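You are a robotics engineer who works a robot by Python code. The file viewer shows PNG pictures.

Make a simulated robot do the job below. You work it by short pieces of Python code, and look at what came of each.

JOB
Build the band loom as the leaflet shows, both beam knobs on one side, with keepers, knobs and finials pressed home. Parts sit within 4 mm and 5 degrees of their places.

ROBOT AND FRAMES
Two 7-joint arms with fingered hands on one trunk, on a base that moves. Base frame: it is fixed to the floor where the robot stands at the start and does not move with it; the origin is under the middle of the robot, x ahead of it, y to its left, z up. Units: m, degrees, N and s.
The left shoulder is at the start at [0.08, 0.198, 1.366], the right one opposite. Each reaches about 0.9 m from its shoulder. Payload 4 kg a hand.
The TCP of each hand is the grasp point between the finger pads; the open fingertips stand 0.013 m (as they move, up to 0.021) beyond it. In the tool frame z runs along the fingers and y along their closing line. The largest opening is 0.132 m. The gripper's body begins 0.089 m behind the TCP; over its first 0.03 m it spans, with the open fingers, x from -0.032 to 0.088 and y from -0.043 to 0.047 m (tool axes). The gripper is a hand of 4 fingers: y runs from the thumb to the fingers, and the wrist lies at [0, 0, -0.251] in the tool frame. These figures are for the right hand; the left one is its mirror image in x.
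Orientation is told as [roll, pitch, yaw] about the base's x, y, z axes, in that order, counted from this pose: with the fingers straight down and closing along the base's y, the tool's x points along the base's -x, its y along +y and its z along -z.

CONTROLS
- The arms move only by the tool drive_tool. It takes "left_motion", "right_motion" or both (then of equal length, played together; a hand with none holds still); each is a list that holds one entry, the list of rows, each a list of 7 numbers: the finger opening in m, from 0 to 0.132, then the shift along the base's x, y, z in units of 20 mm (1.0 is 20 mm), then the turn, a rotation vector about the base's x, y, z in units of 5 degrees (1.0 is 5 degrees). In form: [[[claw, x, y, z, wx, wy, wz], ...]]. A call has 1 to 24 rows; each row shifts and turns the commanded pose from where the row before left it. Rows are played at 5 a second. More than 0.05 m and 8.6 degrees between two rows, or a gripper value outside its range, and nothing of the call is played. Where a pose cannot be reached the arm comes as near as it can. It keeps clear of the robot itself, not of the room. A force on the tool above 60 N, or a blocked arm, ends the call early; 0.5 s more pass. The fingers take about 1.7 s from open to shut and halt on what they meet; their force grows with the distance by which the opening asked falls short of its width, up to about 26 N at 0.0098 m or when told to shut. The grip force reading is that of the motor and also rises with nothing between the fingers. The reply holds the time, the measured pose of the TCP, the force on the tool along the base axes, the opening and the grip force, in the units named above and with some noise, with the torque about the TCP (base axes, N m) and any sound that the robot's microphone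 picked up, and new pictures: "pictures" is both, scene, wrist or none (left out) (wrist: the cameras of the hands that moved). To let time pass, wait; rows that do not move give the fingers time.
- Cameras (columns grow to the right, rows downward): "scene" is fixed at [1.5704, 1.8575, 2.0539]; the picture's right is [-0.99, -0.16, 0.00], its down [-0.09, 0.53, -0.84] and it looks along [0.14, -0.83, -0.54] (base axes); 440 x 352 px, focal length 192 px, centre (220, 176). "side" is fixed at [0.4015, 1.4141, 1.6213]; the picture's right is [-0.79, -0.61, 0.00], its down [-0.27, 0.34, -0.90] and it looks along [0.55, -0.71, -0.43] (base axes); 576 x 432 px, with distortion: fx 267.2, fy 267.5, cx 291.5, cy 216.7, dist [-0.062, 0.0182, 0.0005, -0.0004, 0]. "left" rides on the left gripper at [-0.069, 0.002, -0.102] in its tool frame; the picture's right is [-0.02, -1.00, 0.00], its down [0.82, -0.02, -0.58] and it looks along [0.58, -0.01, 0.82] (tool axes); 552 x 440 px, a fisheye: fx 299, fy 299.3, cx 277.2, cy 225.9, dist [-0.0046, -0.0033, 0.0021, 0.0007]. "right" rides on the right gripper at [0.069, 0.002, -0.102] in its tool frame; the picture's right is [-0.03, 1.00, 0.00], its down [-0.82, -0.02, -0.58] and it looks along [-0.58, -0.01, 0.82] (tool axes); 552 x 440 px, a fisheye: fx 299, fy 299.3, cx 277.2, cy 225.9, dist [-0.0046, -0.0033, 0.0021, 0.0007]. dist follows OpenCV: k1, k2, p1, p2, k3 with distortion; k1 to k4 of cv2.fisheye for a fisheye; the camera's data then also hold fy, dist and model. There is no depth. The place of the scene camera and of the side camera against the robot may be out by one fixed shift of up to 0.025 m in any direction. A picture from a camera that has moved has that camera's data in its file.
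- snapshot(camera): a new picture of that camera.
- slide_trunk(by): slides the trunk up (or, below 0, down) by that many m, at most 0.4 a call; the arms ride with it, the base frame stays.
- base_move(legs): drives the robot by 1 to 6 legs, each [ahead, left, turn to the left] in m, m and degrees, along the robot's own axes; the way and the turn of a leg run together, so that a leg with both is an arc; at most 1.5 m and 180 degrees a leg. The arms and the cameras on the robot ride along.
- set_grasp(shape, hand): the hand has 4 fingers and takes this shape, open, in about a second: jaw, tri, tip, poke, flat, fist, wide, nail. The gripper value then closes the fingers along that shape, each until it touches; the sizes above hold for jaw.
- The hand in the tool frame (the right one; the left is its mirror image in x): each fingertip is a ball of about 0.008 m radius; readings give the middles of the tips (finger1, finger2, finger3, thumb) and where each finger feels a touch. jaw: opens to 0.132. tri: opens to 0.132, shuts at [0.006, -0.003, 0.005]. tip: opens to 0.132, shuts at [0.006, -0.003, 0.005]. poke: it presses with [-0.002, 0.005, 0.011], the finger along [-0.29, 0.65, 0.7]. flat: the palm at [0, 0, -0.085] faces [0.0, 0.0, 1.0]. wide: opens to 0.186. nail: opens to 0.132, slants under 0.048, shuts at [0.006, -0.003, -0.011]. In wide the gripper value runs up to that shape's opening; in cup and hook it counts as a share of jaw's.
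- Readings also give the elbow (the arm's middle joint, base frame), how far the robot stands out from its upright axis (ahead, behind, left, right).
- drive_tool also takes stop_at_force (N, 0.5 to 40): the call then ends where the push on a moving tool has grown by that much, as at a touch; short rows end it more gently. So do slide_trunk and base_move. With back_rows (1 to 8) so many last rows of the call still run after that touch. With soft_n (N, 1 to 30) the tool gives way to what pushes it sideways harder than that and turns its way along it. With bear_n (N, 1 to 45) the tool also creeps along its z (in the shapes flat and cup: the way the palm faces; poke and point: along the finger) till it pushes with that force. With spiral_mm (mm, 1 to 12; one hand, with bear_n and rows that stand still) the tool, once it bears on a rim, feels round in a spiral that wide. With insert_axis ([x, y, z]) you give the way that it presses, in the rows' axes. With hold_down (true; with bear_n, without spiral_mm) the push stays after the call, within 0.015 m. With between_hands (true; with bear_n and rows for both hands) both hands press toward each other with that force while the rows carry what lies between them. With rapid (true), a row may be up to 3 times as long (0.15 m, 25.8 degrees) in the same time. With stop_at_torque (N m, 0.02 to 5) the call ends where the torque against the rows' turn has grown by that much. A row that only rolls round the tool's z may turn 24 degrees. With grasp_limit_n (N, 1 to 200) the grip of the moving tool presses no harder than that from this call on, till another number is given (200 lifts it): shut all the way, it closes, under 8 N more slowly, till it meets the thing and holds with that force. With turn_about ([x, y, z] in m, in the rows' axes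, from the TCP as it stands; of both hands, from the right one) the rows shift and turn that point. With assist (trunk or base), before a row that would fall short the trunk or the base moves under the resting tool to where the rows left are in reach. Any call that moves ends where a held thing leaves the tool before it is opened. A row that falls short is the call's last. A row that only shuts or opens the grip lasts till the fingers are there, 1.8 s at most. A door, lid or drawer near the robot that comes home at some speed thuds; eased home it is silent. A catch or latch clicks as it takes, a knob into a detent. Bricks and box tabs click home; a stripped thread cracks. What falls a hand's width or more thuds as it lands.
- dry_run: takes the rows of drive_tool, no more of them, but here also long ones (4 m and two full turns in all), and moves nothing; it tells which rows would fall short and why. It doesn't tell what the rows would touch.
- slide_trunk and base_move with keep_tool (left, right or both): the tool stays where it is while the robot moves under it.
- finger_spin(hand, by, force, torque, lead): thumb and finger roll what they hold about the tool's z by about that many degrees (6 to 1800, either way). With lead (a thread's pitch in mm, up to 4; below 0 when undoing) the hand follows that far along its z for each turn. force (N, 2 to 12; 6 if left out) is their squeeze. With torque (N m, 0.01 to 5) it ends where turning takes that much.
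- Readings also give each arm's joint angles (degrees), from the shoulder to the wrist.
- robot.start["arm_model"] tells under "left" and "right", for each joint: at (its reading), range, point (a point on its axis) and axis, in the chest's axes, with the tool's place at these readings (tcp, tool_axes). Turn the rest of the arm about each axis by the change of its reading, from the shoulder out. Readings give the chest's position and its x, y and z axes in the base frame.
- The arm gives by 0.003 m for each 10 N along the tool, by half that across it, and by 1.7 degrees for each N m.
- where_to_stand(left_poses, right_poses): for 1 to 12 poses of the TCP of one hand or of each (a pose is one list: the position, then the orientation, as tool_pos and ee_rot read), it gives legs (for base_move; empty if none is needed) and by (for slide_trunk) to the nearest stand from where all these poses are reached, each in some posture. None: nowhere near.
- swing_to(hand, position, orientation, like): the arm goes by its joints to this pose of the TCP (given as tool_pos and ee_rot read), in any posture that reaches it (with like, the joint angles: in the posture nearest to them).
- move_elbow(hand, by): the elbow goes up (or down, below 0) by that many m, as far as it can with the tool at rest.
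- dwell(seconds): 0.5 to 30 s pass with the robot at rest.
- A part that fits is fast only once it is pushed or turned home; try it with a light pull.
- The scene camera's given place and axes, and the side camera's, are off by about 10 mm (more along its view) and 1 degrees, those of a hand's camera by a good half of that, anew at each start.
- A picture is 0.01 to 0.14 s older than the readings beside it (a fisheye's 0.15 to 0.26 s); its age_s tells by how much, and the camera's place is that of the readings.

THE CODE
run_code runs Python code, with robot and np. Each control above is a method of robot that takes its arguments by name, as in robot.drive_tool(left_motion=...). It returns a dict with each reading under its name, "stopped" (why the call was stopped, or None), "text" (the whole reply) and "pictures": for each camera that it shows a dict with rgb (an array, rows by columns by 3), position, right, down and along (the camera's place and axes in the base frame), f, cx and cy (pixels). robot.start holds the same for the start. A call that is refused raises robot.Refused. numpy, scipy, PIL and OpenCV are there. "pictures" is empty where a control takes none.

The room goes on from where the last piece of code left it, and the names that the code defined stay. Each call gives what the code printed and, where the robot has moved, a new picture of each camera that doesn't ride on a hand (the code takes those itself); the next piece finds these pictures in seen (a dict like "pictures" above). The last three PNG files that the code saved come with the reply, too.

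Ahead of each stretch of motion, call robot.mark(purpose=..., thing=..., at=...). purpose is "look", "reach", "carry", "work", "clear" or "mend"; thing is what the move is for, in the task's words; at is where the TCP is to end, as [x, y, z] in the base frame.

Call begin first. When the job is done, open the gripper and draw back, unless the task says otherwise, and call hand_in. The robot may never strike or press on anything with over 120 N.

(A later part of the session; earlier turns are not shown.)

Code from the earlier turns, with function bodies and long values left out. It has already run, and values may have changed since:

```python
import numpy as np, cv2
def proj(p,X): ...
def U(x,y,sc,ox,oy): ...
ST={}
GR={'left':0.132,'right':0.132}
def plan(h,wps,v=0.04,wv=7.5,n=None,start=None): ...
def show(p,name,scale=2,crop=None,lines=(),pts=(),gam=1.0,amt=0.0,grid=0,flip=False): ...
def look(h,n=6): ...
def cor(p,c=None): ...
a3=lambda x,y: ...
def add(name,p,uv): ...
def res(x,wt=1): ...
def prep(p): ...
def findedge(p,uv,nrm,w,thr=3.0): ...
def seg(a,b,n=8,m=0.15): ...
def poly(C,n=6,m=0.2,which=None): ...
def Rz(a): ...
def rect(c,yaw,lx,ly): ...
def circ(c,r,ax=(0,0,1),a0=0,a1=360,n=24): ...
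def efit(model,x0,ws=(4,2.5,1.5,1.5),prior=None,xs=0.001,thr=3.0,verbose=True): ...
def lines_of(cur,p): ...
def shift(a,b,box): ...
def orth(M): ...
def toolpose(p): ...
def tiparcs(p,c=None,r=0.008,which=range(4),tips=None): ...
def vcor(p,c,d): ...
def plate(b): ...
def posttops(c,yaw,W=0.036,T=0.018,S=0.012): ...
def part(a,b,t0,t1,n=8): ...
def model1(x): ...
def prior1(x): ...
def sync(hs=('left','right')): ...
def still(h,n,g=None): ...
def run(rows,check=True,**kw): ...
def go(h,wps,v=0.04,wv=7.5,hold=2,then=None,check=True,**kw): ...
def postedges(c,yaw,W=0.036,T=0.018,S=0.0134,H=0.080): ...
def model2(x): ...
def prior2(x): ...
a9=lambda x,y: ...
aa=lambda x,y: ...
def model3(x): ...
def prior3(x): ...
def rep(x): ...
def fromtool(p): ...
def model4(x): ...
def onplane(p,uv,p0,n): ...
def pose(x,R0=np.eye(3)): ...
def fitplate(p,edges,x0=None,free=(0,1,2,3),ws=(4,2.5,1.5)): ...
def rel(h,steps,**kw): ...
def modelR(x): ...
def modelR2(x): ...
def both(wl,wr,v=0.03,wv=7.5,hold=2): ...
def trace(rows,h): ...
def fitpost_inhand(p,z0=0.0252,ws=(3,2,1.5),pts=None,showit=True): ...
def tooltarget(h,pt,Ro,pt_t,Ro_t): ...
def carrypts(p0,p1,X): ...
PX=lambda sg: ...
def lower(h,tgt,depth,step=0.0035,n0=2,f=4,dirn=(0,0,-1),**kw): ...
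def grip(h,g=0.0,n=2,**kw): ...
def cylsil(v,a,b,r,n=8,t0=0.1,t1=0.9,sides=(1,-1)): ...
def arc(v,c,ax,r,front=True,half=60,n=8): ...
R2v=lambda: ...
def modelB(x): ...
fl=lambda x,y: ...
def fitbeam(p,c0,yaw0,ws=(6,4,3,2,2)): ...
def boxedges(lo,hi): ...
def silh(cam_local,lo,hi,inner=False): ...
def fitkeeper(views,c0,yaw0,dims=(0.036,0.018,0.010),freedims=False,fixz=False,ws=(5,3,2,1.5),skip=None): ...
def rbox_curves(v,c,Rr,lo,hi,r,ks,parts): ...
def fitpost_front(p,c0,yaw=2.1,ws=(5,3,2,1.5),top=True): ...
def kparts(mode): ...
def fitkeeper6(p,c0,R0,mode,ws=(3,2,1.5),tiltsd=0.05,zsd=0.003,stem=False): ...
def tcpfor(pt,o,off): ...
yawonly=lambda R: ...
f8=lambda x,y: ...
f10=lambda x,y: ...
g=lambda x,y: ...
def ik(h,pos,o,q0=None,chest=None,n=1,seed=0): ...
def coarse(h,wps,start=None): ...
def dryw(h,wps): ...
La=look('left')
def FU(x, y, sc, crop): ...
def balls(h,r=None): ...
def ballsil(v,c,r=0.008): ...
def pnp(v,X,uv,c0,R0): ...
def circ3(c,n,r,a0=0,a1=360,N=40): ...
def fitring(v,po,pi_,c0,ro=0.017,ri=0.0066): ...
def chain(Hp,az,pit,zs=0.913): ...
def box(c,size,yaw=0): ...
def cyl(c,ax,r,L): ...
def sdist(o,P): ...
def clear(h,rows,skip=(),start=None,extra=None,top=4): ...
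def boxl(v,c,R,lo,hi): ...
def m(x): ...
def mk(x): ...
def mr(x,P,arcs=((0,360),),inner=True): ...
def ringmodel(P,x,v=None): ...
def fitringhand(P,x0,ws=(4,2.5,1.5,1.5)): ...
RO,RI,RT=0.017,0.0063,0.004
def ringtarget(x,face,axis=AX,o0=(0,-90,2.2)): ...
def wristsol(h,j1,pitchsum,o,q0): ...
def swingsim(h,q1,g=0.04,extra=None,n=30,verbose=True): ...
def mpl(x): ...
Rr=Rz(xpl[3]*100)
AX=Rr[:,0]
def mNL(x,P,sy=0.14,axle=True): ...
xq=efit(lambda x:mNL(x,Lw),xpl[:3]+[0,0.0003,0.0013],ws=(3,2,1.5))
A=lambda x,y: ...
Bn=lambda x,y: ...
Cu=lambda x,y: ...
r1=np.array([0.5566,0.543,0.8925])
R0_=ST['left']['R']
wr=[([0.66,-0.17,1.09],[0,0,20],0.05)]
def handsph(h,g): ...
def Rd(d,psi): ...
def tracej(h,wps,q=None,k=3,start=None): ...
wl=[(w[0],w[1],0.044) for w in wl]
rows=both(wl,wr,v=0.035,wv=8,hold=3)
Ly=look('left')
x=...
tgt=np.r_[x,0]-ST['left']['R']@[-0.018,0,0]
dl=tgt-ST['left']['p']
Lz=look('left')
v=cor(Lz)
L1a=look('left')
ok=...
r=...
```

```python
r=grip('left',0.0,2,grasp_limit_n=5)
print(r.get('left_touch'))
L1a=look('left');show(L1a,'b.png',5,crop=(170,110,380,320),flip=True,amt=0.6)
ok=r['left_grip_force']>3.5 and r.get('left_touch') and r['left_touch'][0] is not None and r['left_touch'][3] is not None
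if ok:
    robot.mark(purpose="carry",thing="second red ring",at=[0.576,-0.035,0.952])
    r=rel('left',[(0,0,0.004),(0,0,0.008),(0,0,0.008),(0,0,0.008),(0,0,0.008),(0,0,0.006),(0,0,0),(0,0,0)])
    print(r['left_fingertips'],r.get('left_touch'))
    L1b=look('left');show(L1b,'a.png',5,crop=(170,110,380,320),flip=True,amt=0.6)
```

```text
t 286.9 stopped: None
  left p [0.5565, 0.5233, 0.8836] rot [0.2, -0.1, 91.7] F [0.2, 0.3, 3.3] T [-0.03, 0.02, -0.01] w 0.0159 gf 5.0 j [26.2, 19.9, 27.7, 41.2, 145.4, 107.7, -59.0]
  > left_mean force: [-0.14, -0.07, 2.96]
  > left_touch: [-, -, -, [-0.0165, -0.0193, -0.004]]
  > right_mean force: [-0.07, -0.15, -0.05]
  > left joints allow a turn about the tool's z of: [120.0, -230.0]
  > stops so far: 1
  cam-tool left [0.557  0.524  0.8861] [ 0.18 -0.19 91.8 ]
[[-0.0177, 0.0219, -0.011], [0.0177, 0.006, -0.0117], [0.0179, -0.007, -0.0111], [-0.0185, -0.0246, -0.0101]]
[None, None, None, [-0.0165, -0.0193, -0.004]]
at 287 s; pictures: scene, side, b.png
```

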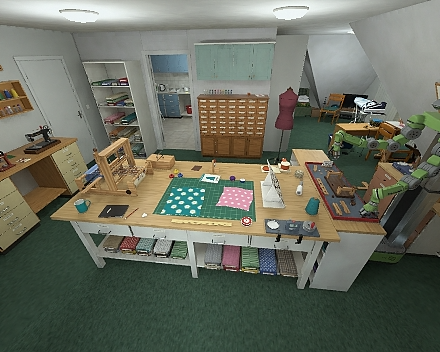

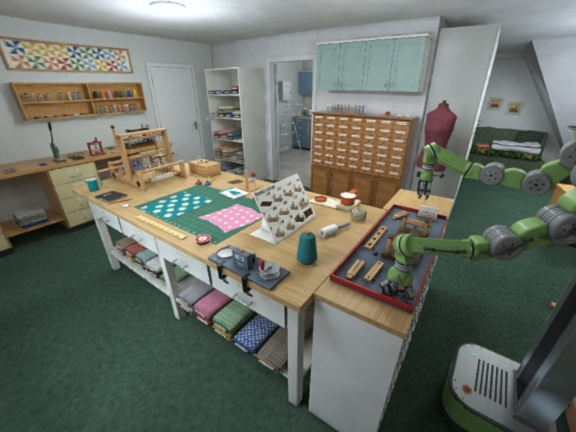

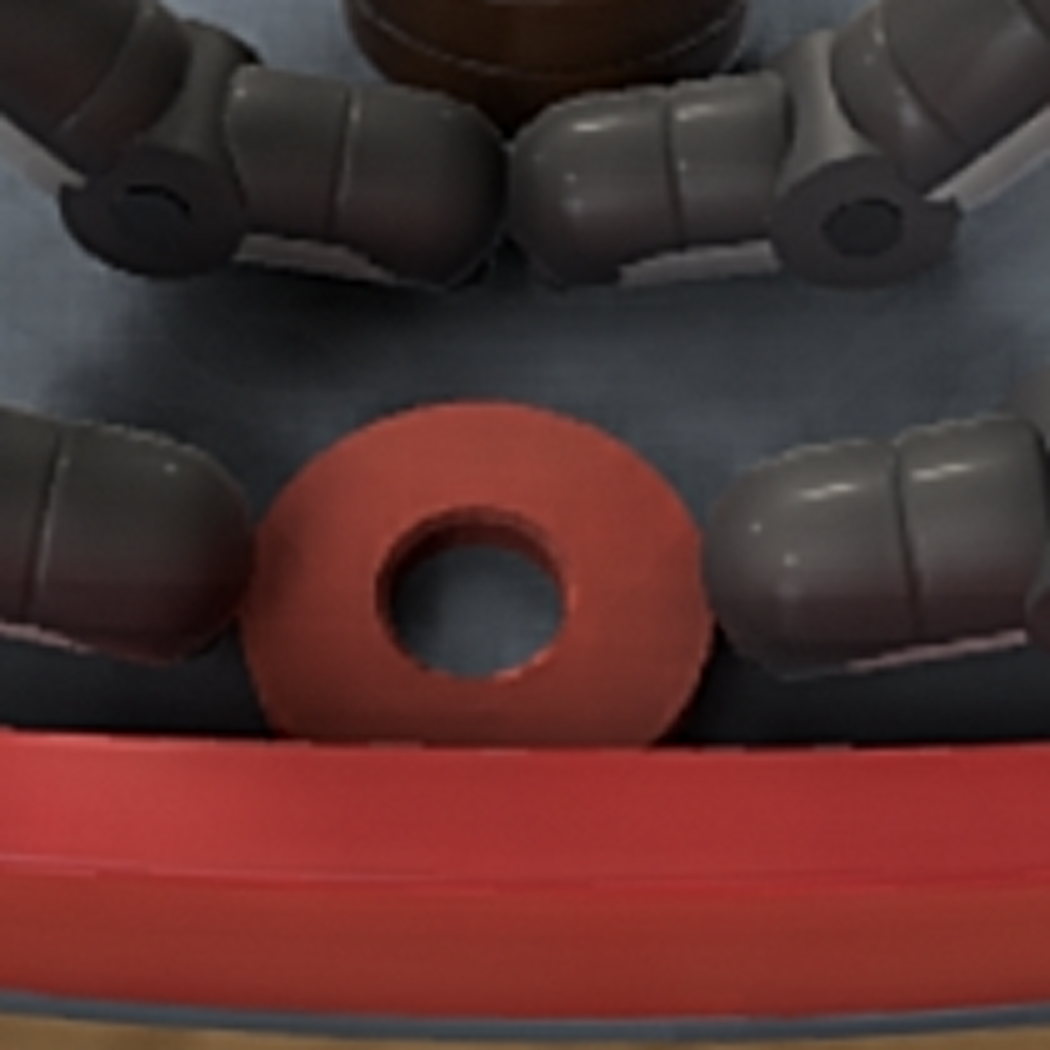

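```python
r=grip('left',0.0,5,grasp_limit_n=7)
print(r.get('left_touch'))
L1a=look('left');show(L1a,'b.png',5,crop=(170,110,380,320),flip=True,amt=0.6)
```

```text
t 288.2 stopped: None
  left p [0.5559, 0.5249, 0.8851] rot [0.1, -0.5, 91.8] F [1.5, -0.8, 3.7] T [0.07, 0.0, -0.01] w 0.0133 gf 5.0 j [26.2, 19.9, 27.7, 41.3, 145.3, 107.6, -58.9]
  > left_mean force: [0.54, -0.15, 3.96]
  > left_touch: [[-0.0181, 0.0155, -0.0068], -, -, [-0.0191, -0.0164, -0.0067]]
  > right_mean force: [-0.04, 0.24, -0.27]
  > left joints allow a turn about the tool's z of: [120.0, -230.0]
  > stops so far: 1
  cam-tool left [0.5578 0.5262 0.8855] [ 0.13 -0.35 91.83]
[[-0.0178, 0.0213, -0.0111], [0.0177, 0.006, -0.0117], [0.0184, -0.006, -0.0116], [-0.0176, -0.0215, -0.0116]]
[[-0.0181, 0.0155, -0.0068], None, None, [-0.0191, -0.0164, -0.0067]]
at 288 s; pictures: scene, side, b.png
```

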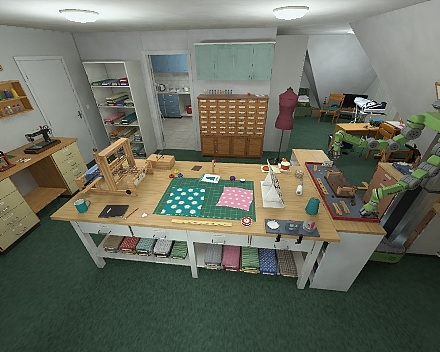

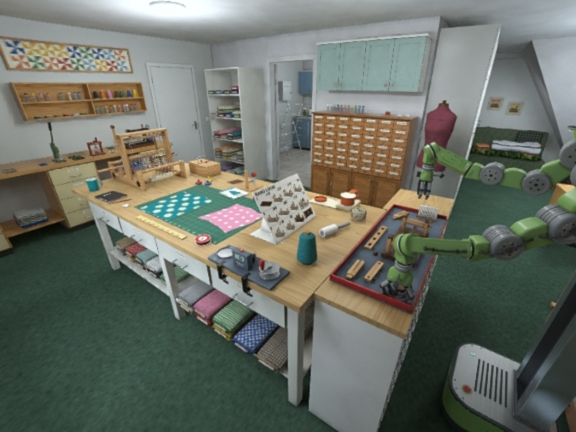

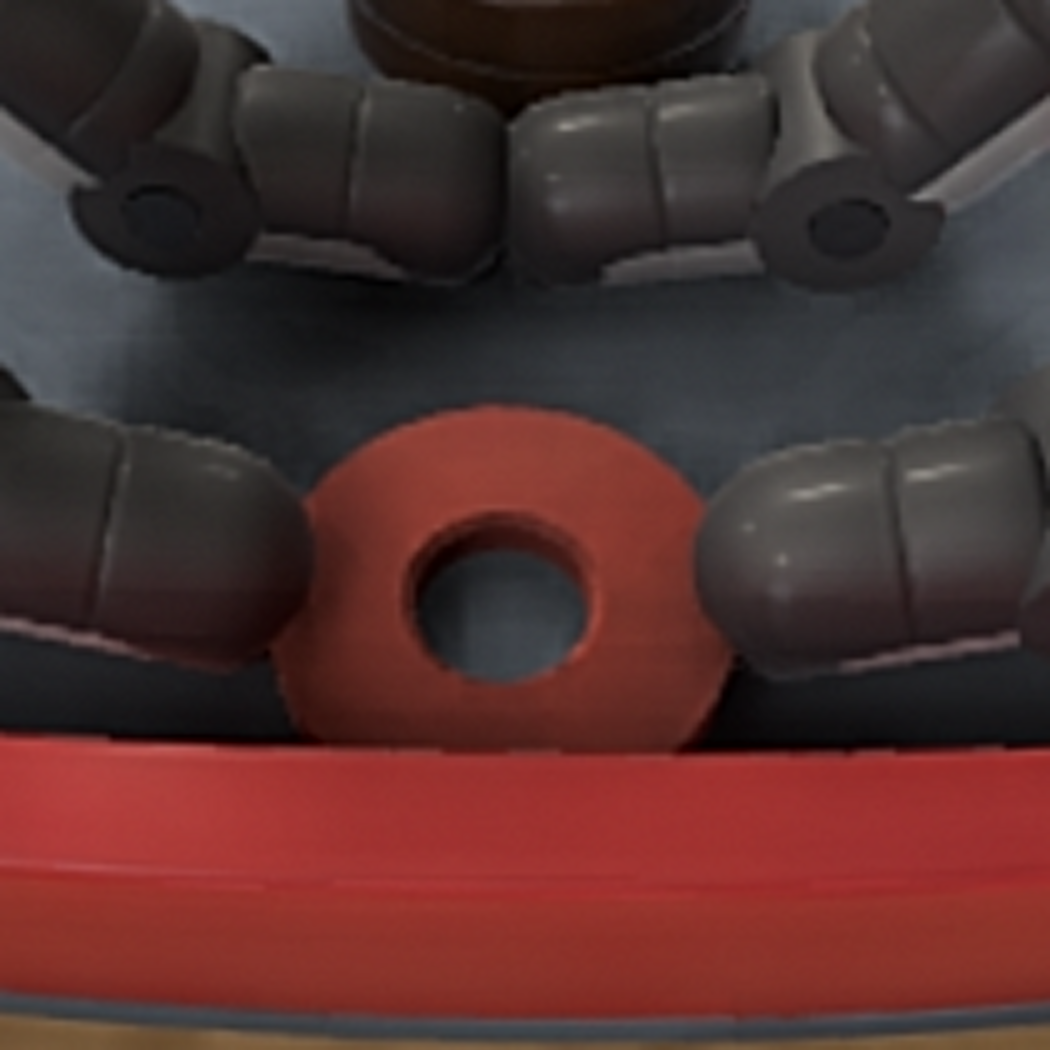

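```python
robot.mark(purpose="carry",thing="second red ring",at=[0.576,-0.035,0.952])
r=rel('left',[(0,0,0),(0,0,0.004),(0,0,0.008),(0,0,0.008),(0,0,0.008),(0,0,0.008),(0,0,0.008),(0,0,0),(0,0,0)])
print(r['left_fingertips'],r.get('left_touch'))
L1b=look('left');x4=fitringhand(L1b,[-0.018,0,-0.0065,0,0])
show(L1b,'a.png',5,crop=(170,110,380,320),flip=True,amt=0.6,lines=[l for p,l in ringmodel(L1b,x4)])
```

```text
t 290.1 stopped: None
  left p [0.5565, 0.5236, 0.926] rot [0.2, -0.2, 91.7] F [0.4, -0.7, 0.1] T [0.03, 0.03, -0.04] w 0.0119 gf 7.6 j [26.2, 16.7, 34.9, 43.7, 140.6, 116.9, -63.8]
  > left_mean force: [0.48, 0.21, -0.1]
  > left_touch: [[-0.0184, 0.0155, -0.0039], -, -, [-0.0199, -0.0157, -0.0026]]
  > right_mean force: [-0.4, -0.37, 0.63]
  > left joints allow a turn about the tool's z of: [110.0, -240.0]
  > stops so far: 1
  cam-tool left [0.557  0.5243 0.9267] [ 0.24 -0.26 91.84]
[[-0.0178, 0.0213, -0.0111], [0.0181, 0.0048, -0.0119], [0.0184, -0.006, -0.0116], [-0.0177, -0.0205, -0.0096]] [[-0.0184, 0.0155, -0.0039], None, None, [-0.0199, -0.0157, -0.0026]]
n 48 of 66 med res 0.23 rms 0.51
ring in tool [-0.0183 -0.0002 -0.0056] [-3.  -7.1] sd [0.39 0.12 0.86] [0.9 1.3]
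at 290 s; pictures: scene, side, a.png
```

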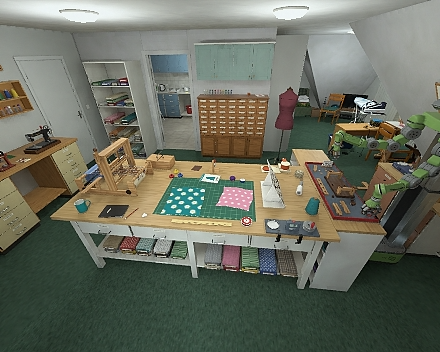

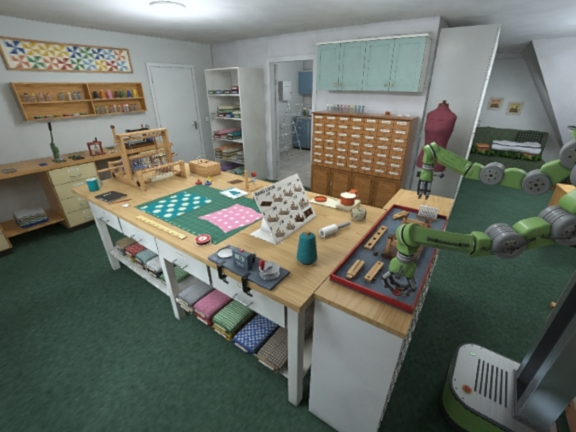

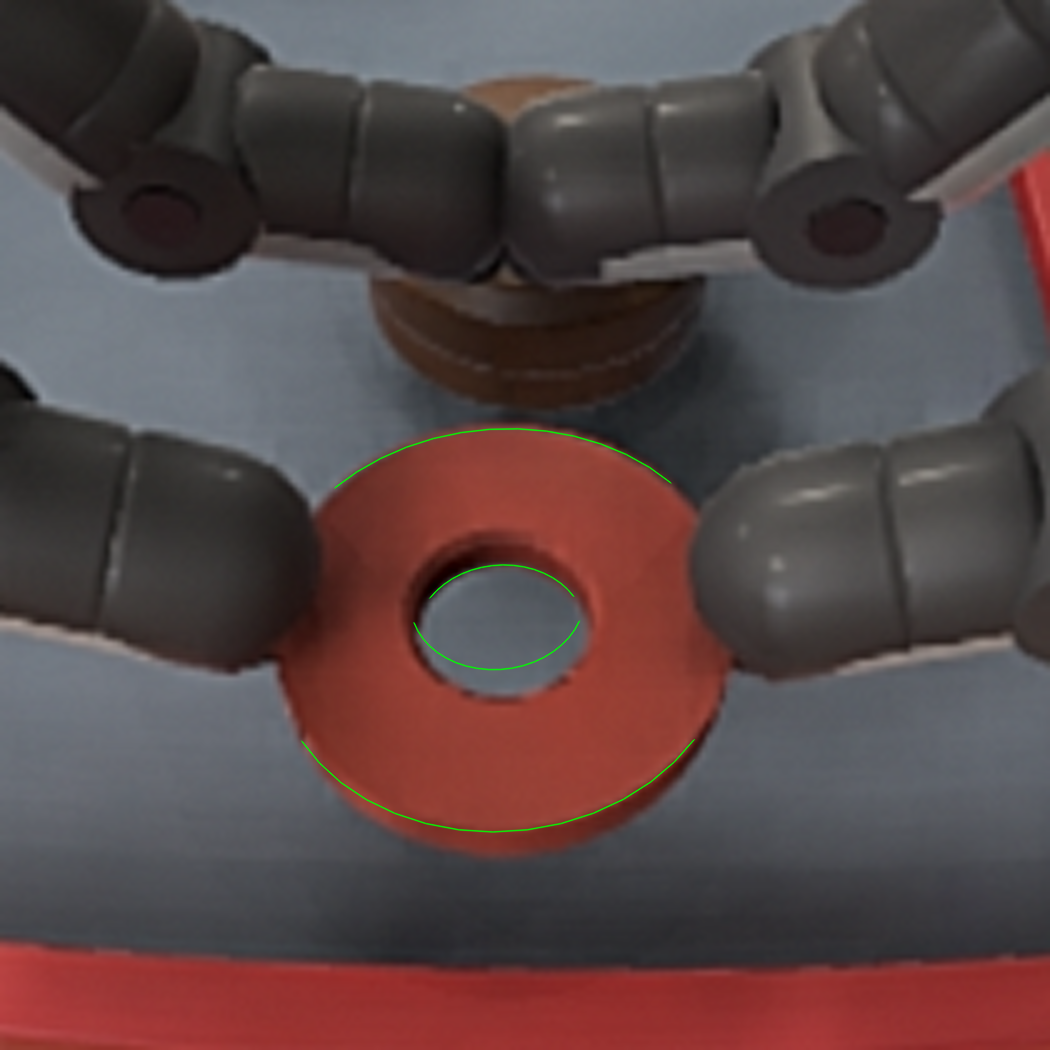

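```python
x4=fitringhand(L1b,[-0.0192,0.0002,-0.004,0,0],ws=(2.5,2,1.5,1.5));rin=x4.copy()
axR=xq+Rr@[-0.0862,-0.14,0.056];print(axR)
pR,RRr=ringtarget(rin,axR-AX*0.035+[0,0,0.035]);print(pR)
wp=[([0.556,0.49,0.99],Rd([.02,.0,-1],86),0),([0.55,0.36,1.04],Rd([.15,.1,-.98],65),0),([0.525,0.2,1.055],Rd([.6,.15,-.78],30),0),([0.51,0.06,1.03],Rd([.95,.05,-.3],8),0),(pR,RRr,0)]
rows=plan('left',wp,v=0.032,wv=7);print(len(rows));clear('left',[[0.028]+x[1:] for x in rows],extra=np.array([[-0.019,0,-0.002,0.018]]))
r=run({'left':rows+still('left',3)})
print(r['left_fingertips'],r.get('left_touch'))
L1c=look('left');v=cor(L1c);x4=fitringhand(L1c,rin,ws=(2.5,2,1.5,1.5))
ls=boxl(v,xq+Rr@[-0.058,-0.14,0.078],Rr,[-.009,-.018,-.078],[.009,.018,0.012])+[proj(v,circ3(axR,AX,0.005))]
show(L1c,'a.png',2,amt=0.6);show(L1c,'b.png',5,crop=(190,130,370,340),amt=0.6,gam=0.7,lines=ls+[l for p,l in ringmodel(L1c,x4)])
```

```text
n 67 of 66 med res 0.18 rms 0.3
ring in tool [-0.0186  0.0002 -0.0033] [-0.5  4.4] sd [0.18 0.06 0.39] [0.9 0.7]
[ 0.5582 -0.0336  0.9708]
[ 0.5239 -0.0351  0.9876]
26
   clear rimleft 14.8 mm row 0 [-0.019, 0.0, -0.002]
   clear knob2 23.1 mm row 0 [0.018, 0.022, -0.011]
   clear axR 28.6 mm row 25 [-0.019, 0.0, -0.002]
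   clear floor 31.8 mm row 0 [-0.019, 0.0, -0.002]
t 297.7 stopped: None
  left p [0.5247, -0.0353, 0.9864] rot [179.4, -85.8, -178.1] F [-0.4, -0.4, 0.2] T [0.01, -0.02, -0.02] w 0.0115 gf 5.1 j [-62.8, 4.3, 13.6, 54.4, 54.6, 78.9, -1.0]
  > left_mean force: [0.0, -0.22, -0.2]
  > left_touch: [[-0.017, 0.0154, -0.0033], -, -, [-0.0189, -0.0162, -0.0021]]
  > right_mean force: [0.01, -0.01, -0.44]
  > left joints allow a turn about the tool's z of: [180.0, -170.0]
  > stops so far: 1
  cam-tool left [ 0.5235 -0.0355  0.9903] [-179.68  -85.71 -179.17]
[[-0.0186, 0.0202, -0.0108], [0.0177, 0.0057, -0.011], [0.0175, -0.0061, -0.0119], [-0.0183, -0.0197, -0.0097]] [[-0.017, 0.0154, -0.0033], None, None, [-0.0189, -0.0162, -0.0021]]
n 63 of 66 med res 0.23 rms 0.46
ring in tool [-0.0182 -0.0002 -0.0015] [-0.8  6.2] sd [0.27 0.08 0.54] [0.9 0.9]
at 298 s; pictures: scene, side, a.png, b.png
```

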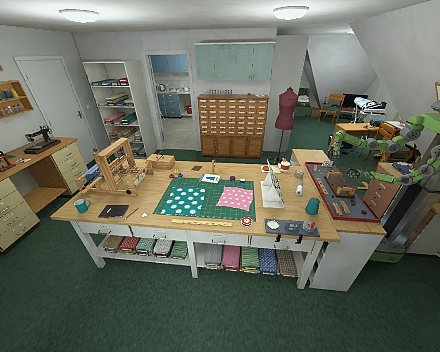

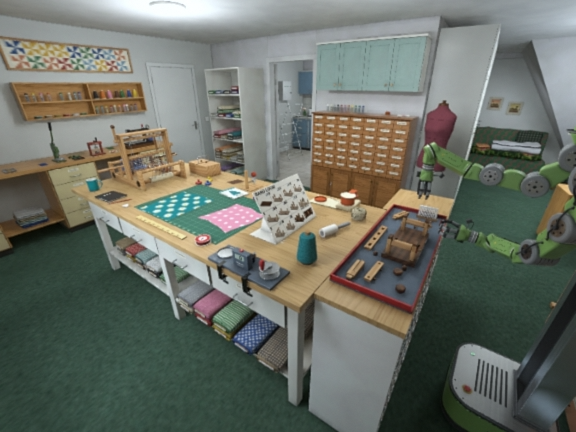

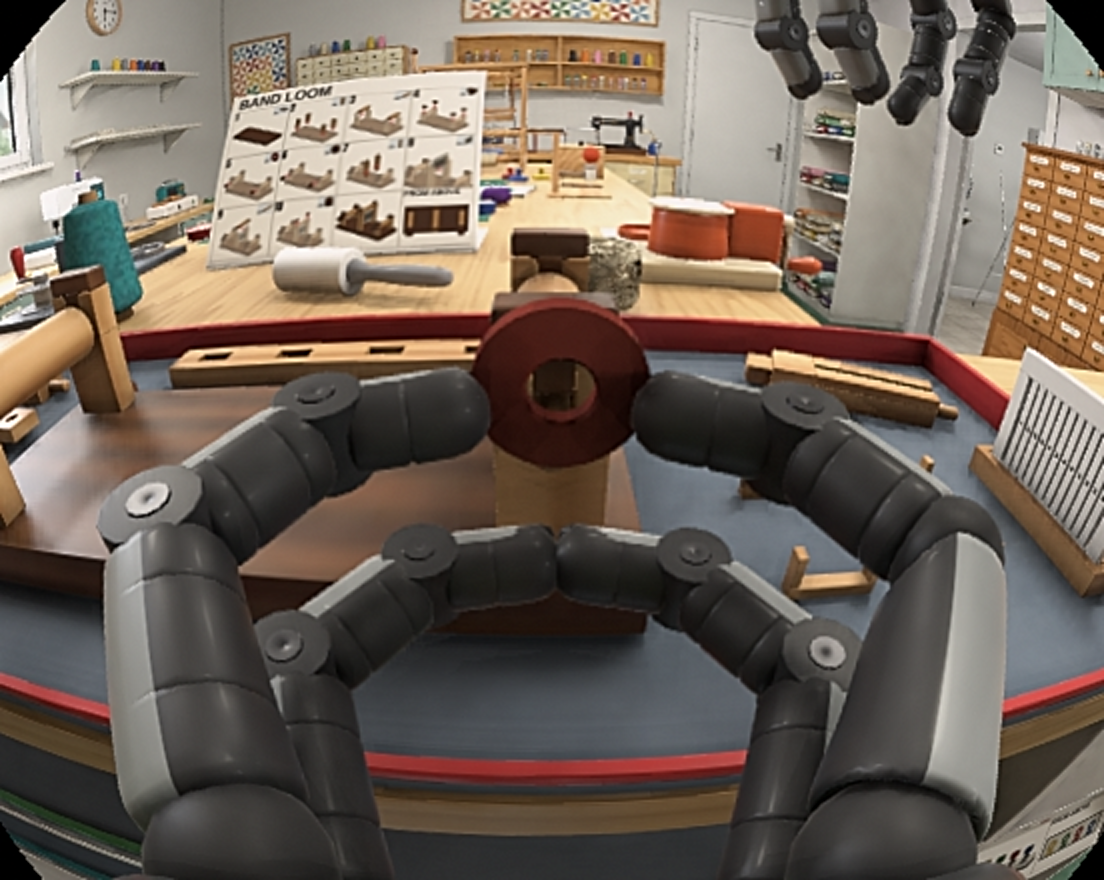

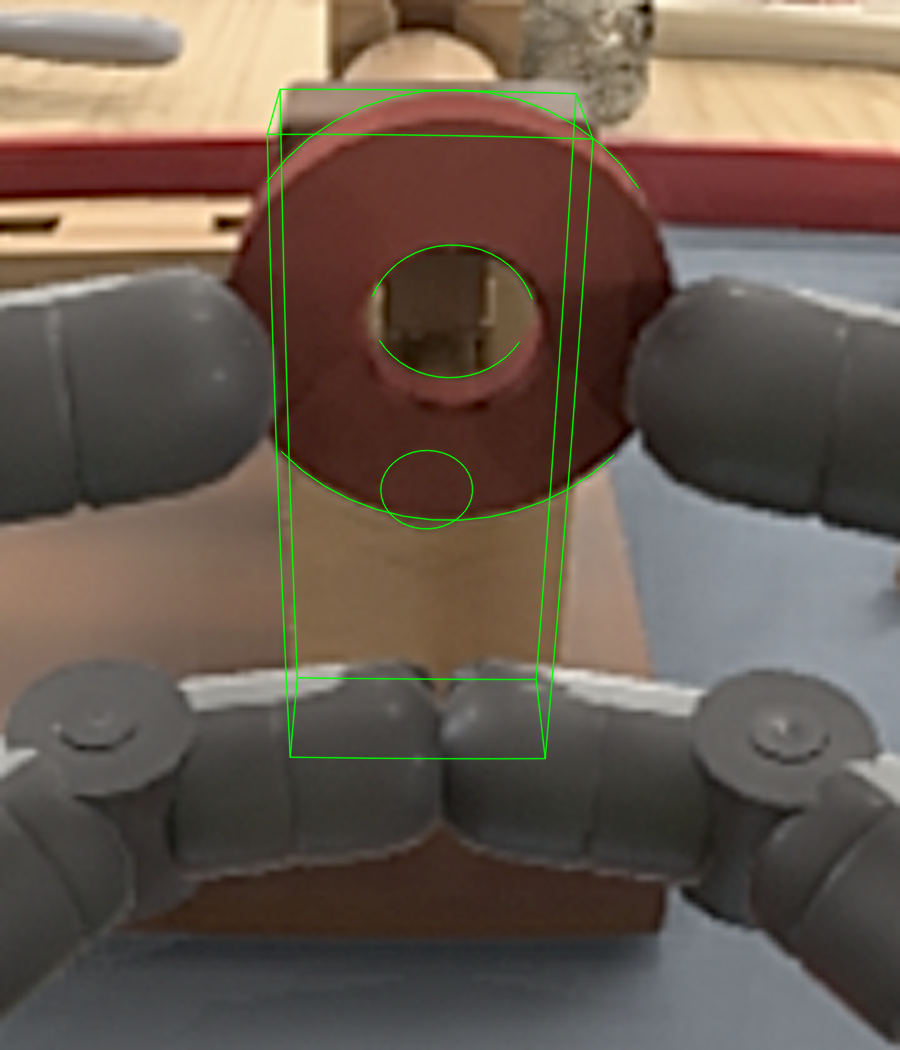

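```python
def mNR(x,P):
    vv=cor(P);f=lambda l:l@Rr.T+x[:3];sy=-0.14
    ls=[seg([-.067,sy+.018,0.024],[-.067,sy+.018,0.046],6,0),seg([-.067,sy-.018,0.024],[-.067,sy-.018,0.046],6,0),seg([-.0495,sy+.016,0.0899],[-.0495,sy+.009,0.0899],3,0),seg([-.0495,sy-.012,0.0899],[-.0495,sy-.016,0.0899],3,0),
        seg([-.04,-.175,0],[0.0,-.175,0],6,0),seg([-.08,0.12,0],[-.08,0.02,0],8,0),seg([.08,0.11,0],[.08,0.02,0],8,0),seg([.0665,sy+.015,0.0899],[.0665,sy-.015,0.0899],5,0),seg([.05,sy+.018,0.066],[.05,sy+.018,0.088],4,0),seg([-.08,-.172,-0.026],[-.08,-.11,-0.026],1+4,0)][:9]
    return [(P,proj(vv,f(l))) for l in ls]
xr_=efit(lambda x:mNR(x,L1c),xq+[0,-0.001,0.001],ws=(3,2,1.5));print(xr_,xr_-xq,efit.sd*1000,[round(float(np.median(e)),2) if len(e) else None for p,e in efit.per])
axR=xr_+Rr@[-0.0862,-0.14,0.056];print(axR)
rin=x4.copy();rin[2]=-0.002;rin[0]=-0.0184;rin[4]=np.radians(5)
if np.linalg.norm(xr_-xq)<0.005:
    pp,RR=ringtarget(rin,axR-AX*0.005);print(pp)
    rows=plan('left',[(pp+[-0.012,0,0.008],RR,0),(pp,RR,0)],v=0.016);clear('left',[[0.028]+x[1:] for x in rows])
    r=run({'left':rows+still('left',2)},check=False)
    print(r.get('left_touch'))
    L1d=look('left');v=cor(L1d);x4=fitringhand(L1d,rin,ws=(2.5,2,1.5,1.5))
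    c8=(205,110,355,290)
    show(L1d,'a.png',6,crop=c8,amt=0.6,gam=0.6)
    show(L1d,'b.png',6,crop=c8,amt=0.6,gam=0.6,lines=boxl(v,xr_+Rr@[-0.058,-0.14,0.078],Rr,[-.009,-.018,-.078],[.009,.018,0.012])+[proj(v,circ3(axR,AX,0.005)),proj(v,circ3(axR+AX*0.001,AX,0.006))])
    tp_,Rt=toolpose(L1d);print('ring far face',tp_+Rt@(x4[:3]+[0,0,RT]))
```

```text
n 44 of 49 med res 0.19 rms 0.39
[0.6381 0.1088 0.9166] [-0.001  -0.0007  0.0018] [0.4866 0.1098 0.2482] [0.43, 0.05, 0.21, 0.49, 0.04, 0.24, 0.11, 0.17, 0.17]
[ 0.5572 -0.0343  0.9726]
[ 0.5518 -0.0344  0.9544]
   clear floor 6.2 mm row 4 [0.0, 0.0, -0.15]
   clear axR 13.1 mm row 4 [-0.018, -0.022, -0.011]
   clear plate 20.7 mm row 4 [0.018, 0.022, -0.011]
   clear NR 23.5 mm row 4 [0.018, 0.022, -0.011]
t 299.4 stopped: None
  left p [0.5525, -0.0353, 0.9508] rot [177.9, -85.2, -176.2] F [-0.7, 0.4, -0.3] T [0.04, 0.02, 0.03] w 0.0109 gf 7.1 j [-59.2, 16.2, 5.2, 40.3, 48.1, 79.3, 10.9]
  > left_mean force: [0.35, 0.0, -0.32]
  > left_touch: [[-0.017, 0.0166, -0.0031], -, -, [-0.0196, -0.0163, -0.0033]]
  > right_mean force: [0.25, 0.04, -0.01]
  > left joints allow a turn about the tool's z of: [190.0, -160.0]
  > stops so far: 1
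  cam-tool left [ 0.5526 -0.0328  0.9538] [ 179.37  -85.29 -177.55]
[[-0.017, 0.0166, -0.0031], None, None, [-0.0196, -0.0163, -0.0033]]
n 65 of 66 med res 0.28 rms 0.49
ring in tool [-0.018  -0.0002 -0.0012] [-4.8  6.3] sd [0.23 0.1  0.49] [1.2 0.8]
ring far face [ 0.554 -0.033  0.972]
at 299 s; pictures: scene, side, a.png, b.png
```

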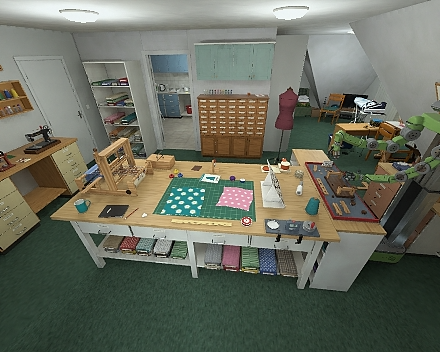

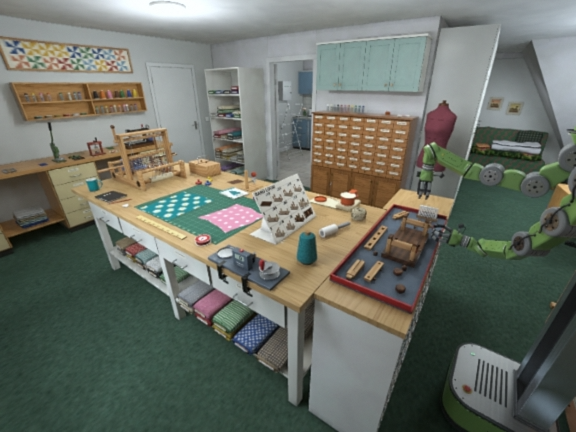

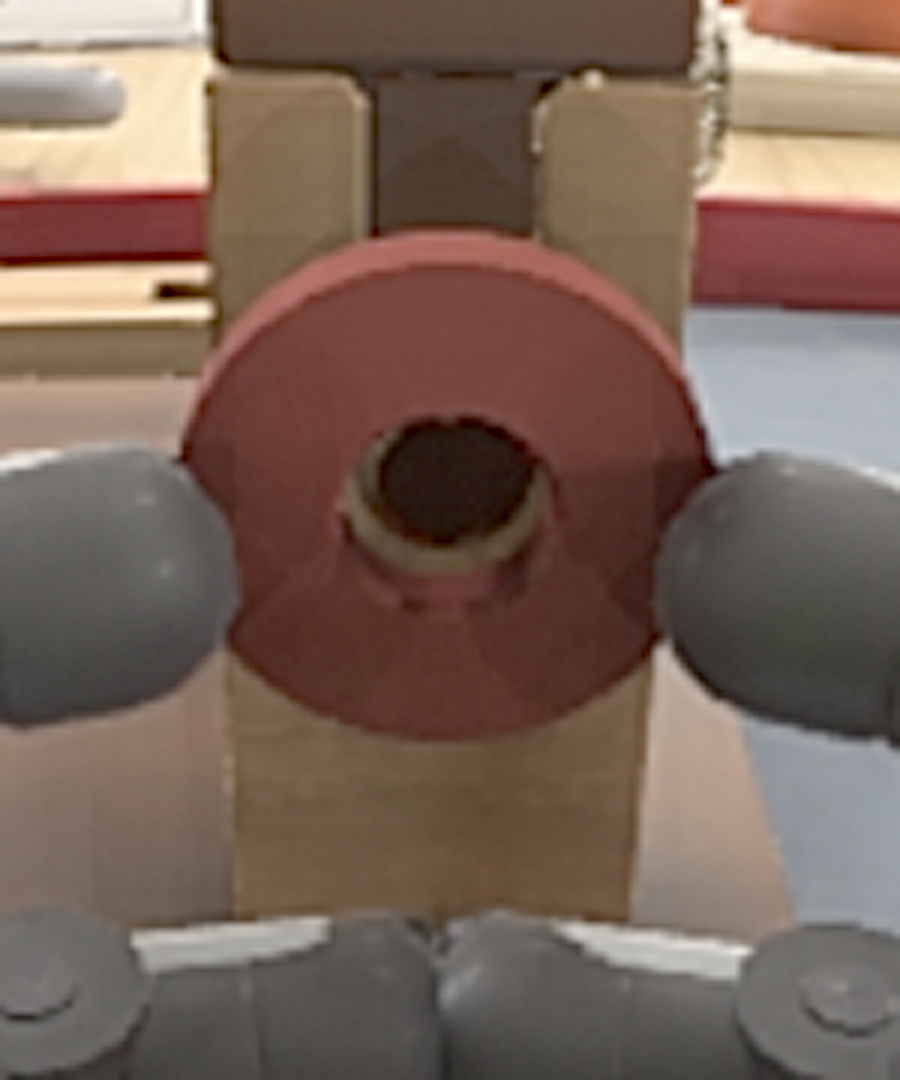

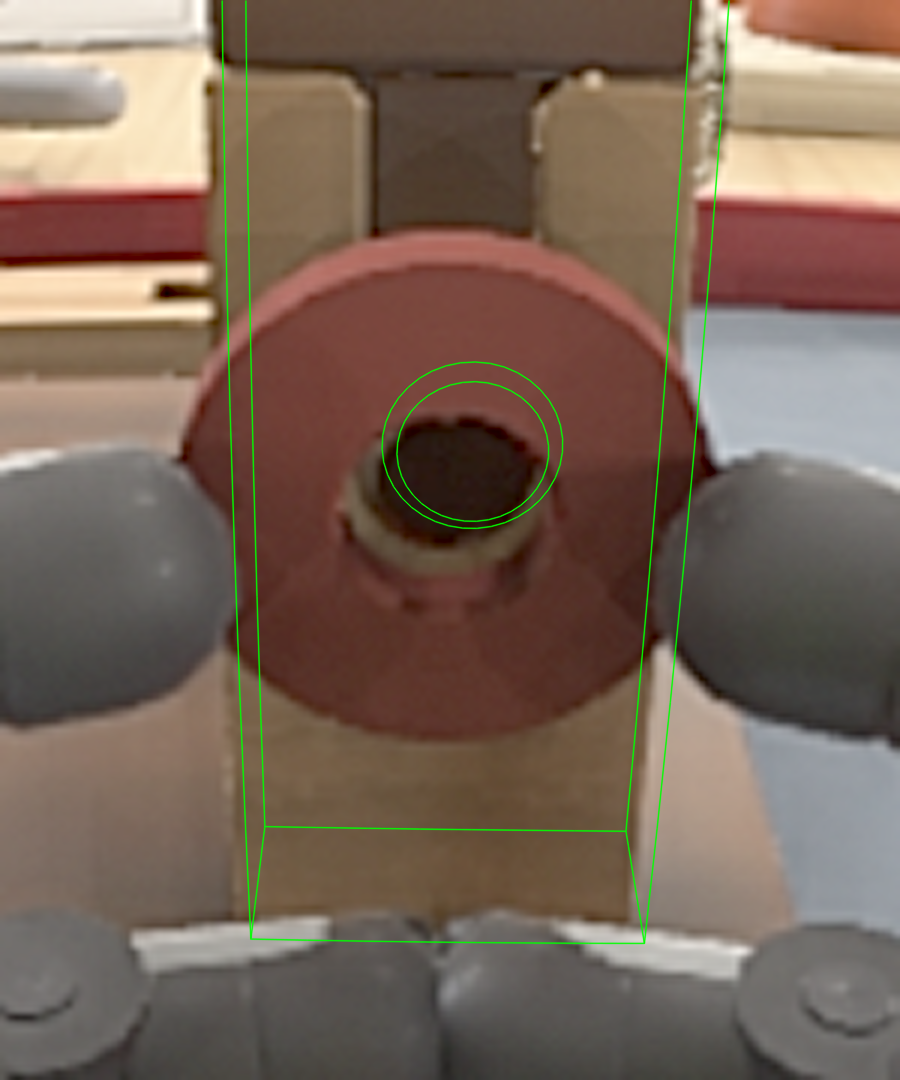

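```python
zt=onplane(v,np.array([U(280,76,6,c8[0],c8[1]),U(640,84,6,c8[0],c8[1])]),xr_+Rr@[-0.067,0,0],AX);print(zt)
ae=onplane(v,np.array([U(453,478,6,c8[0],c8[1])]),axR,AX);print(ae)
r=rel('left',[tuple(AX*0.001+[0,-0.0004,-0.0009])]+[tuple(AX*0.002)]*4+[tuple(AX*0.0028)]*5+[(0,0,0)],stop_at_force=5)
print(r.get('left_touch'),r['left_fingertips'])
L1e=look('left');v=cor(L1e)
show(L1e,'a.png',6,crop=c8,amt=0.6,gam=0.6)
```

```text
[[ 0.5759 -0.0197  0.9938]
 [ 0.5768 -0.0455  0.9938]]
[[ 0.5571 -0.033   0.9707]]
t 301.9 stopped: None
  left p [0.5749, -0.0329, 0.9509] rot [177.7, -85.2, -176.1] F [-1.4, -0.4, 1.3] T [-0.01, -0.01, 0.01] w 0.011 gf 6.8 j [-56.4, 20.7, 2.9, 36.1, 46.2, 77.4, 14.6]
  > left_touch: [[-0.018, 0.0154, -0.0031], -, -, [-0.0195, -0.0163, -0.003]]
  > left joints allow a turn about the tool's z of: [190.0, -150.0]
  > stops so far: 1
  cam-tool left [ 0.5746 -0.0338  0.9534] [ 178.24  -85.18 -176.57]
[[-0.018, 0.0154, -0.0031], None, None, [-0.0195, -0.0163, -0.003]] [[-0.0186, 0.0202, -0.0108], [0.0173, 0.0065, -0.012], [0.0176, -0.0061, -0.0117], [-0.0183, -0.0197, -0.0097]]
at 302 s; pictures: scene, side, a.png
```

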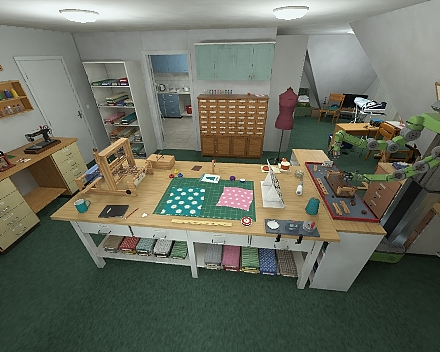

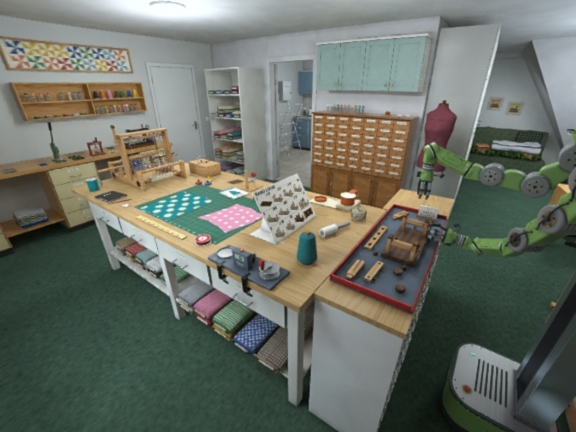

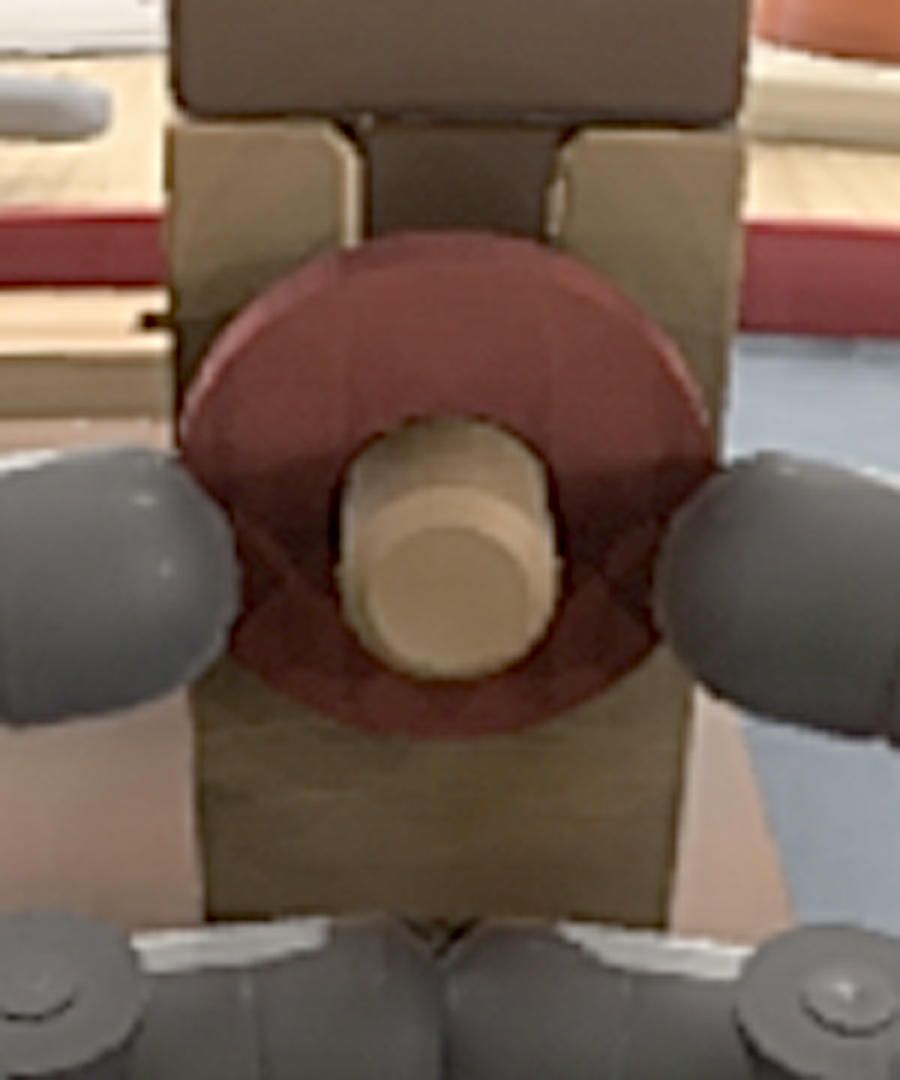

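```python
c9=(215,225,305,320)
show(Ly,'a.png',10,crop=c9,flip=True,amt=0.6,gam=0.7)
show(Ly,'b.png',12,crop=(275,335,355,410),flip=True,amt=0.6,gam=0.7)
show(La,'c.png',14,crop=(175,325,275,385),flip=True,amt=0.6,gam=0.7)
```

```text
at 302 s; pictures: a.png, b.png, c.png
```

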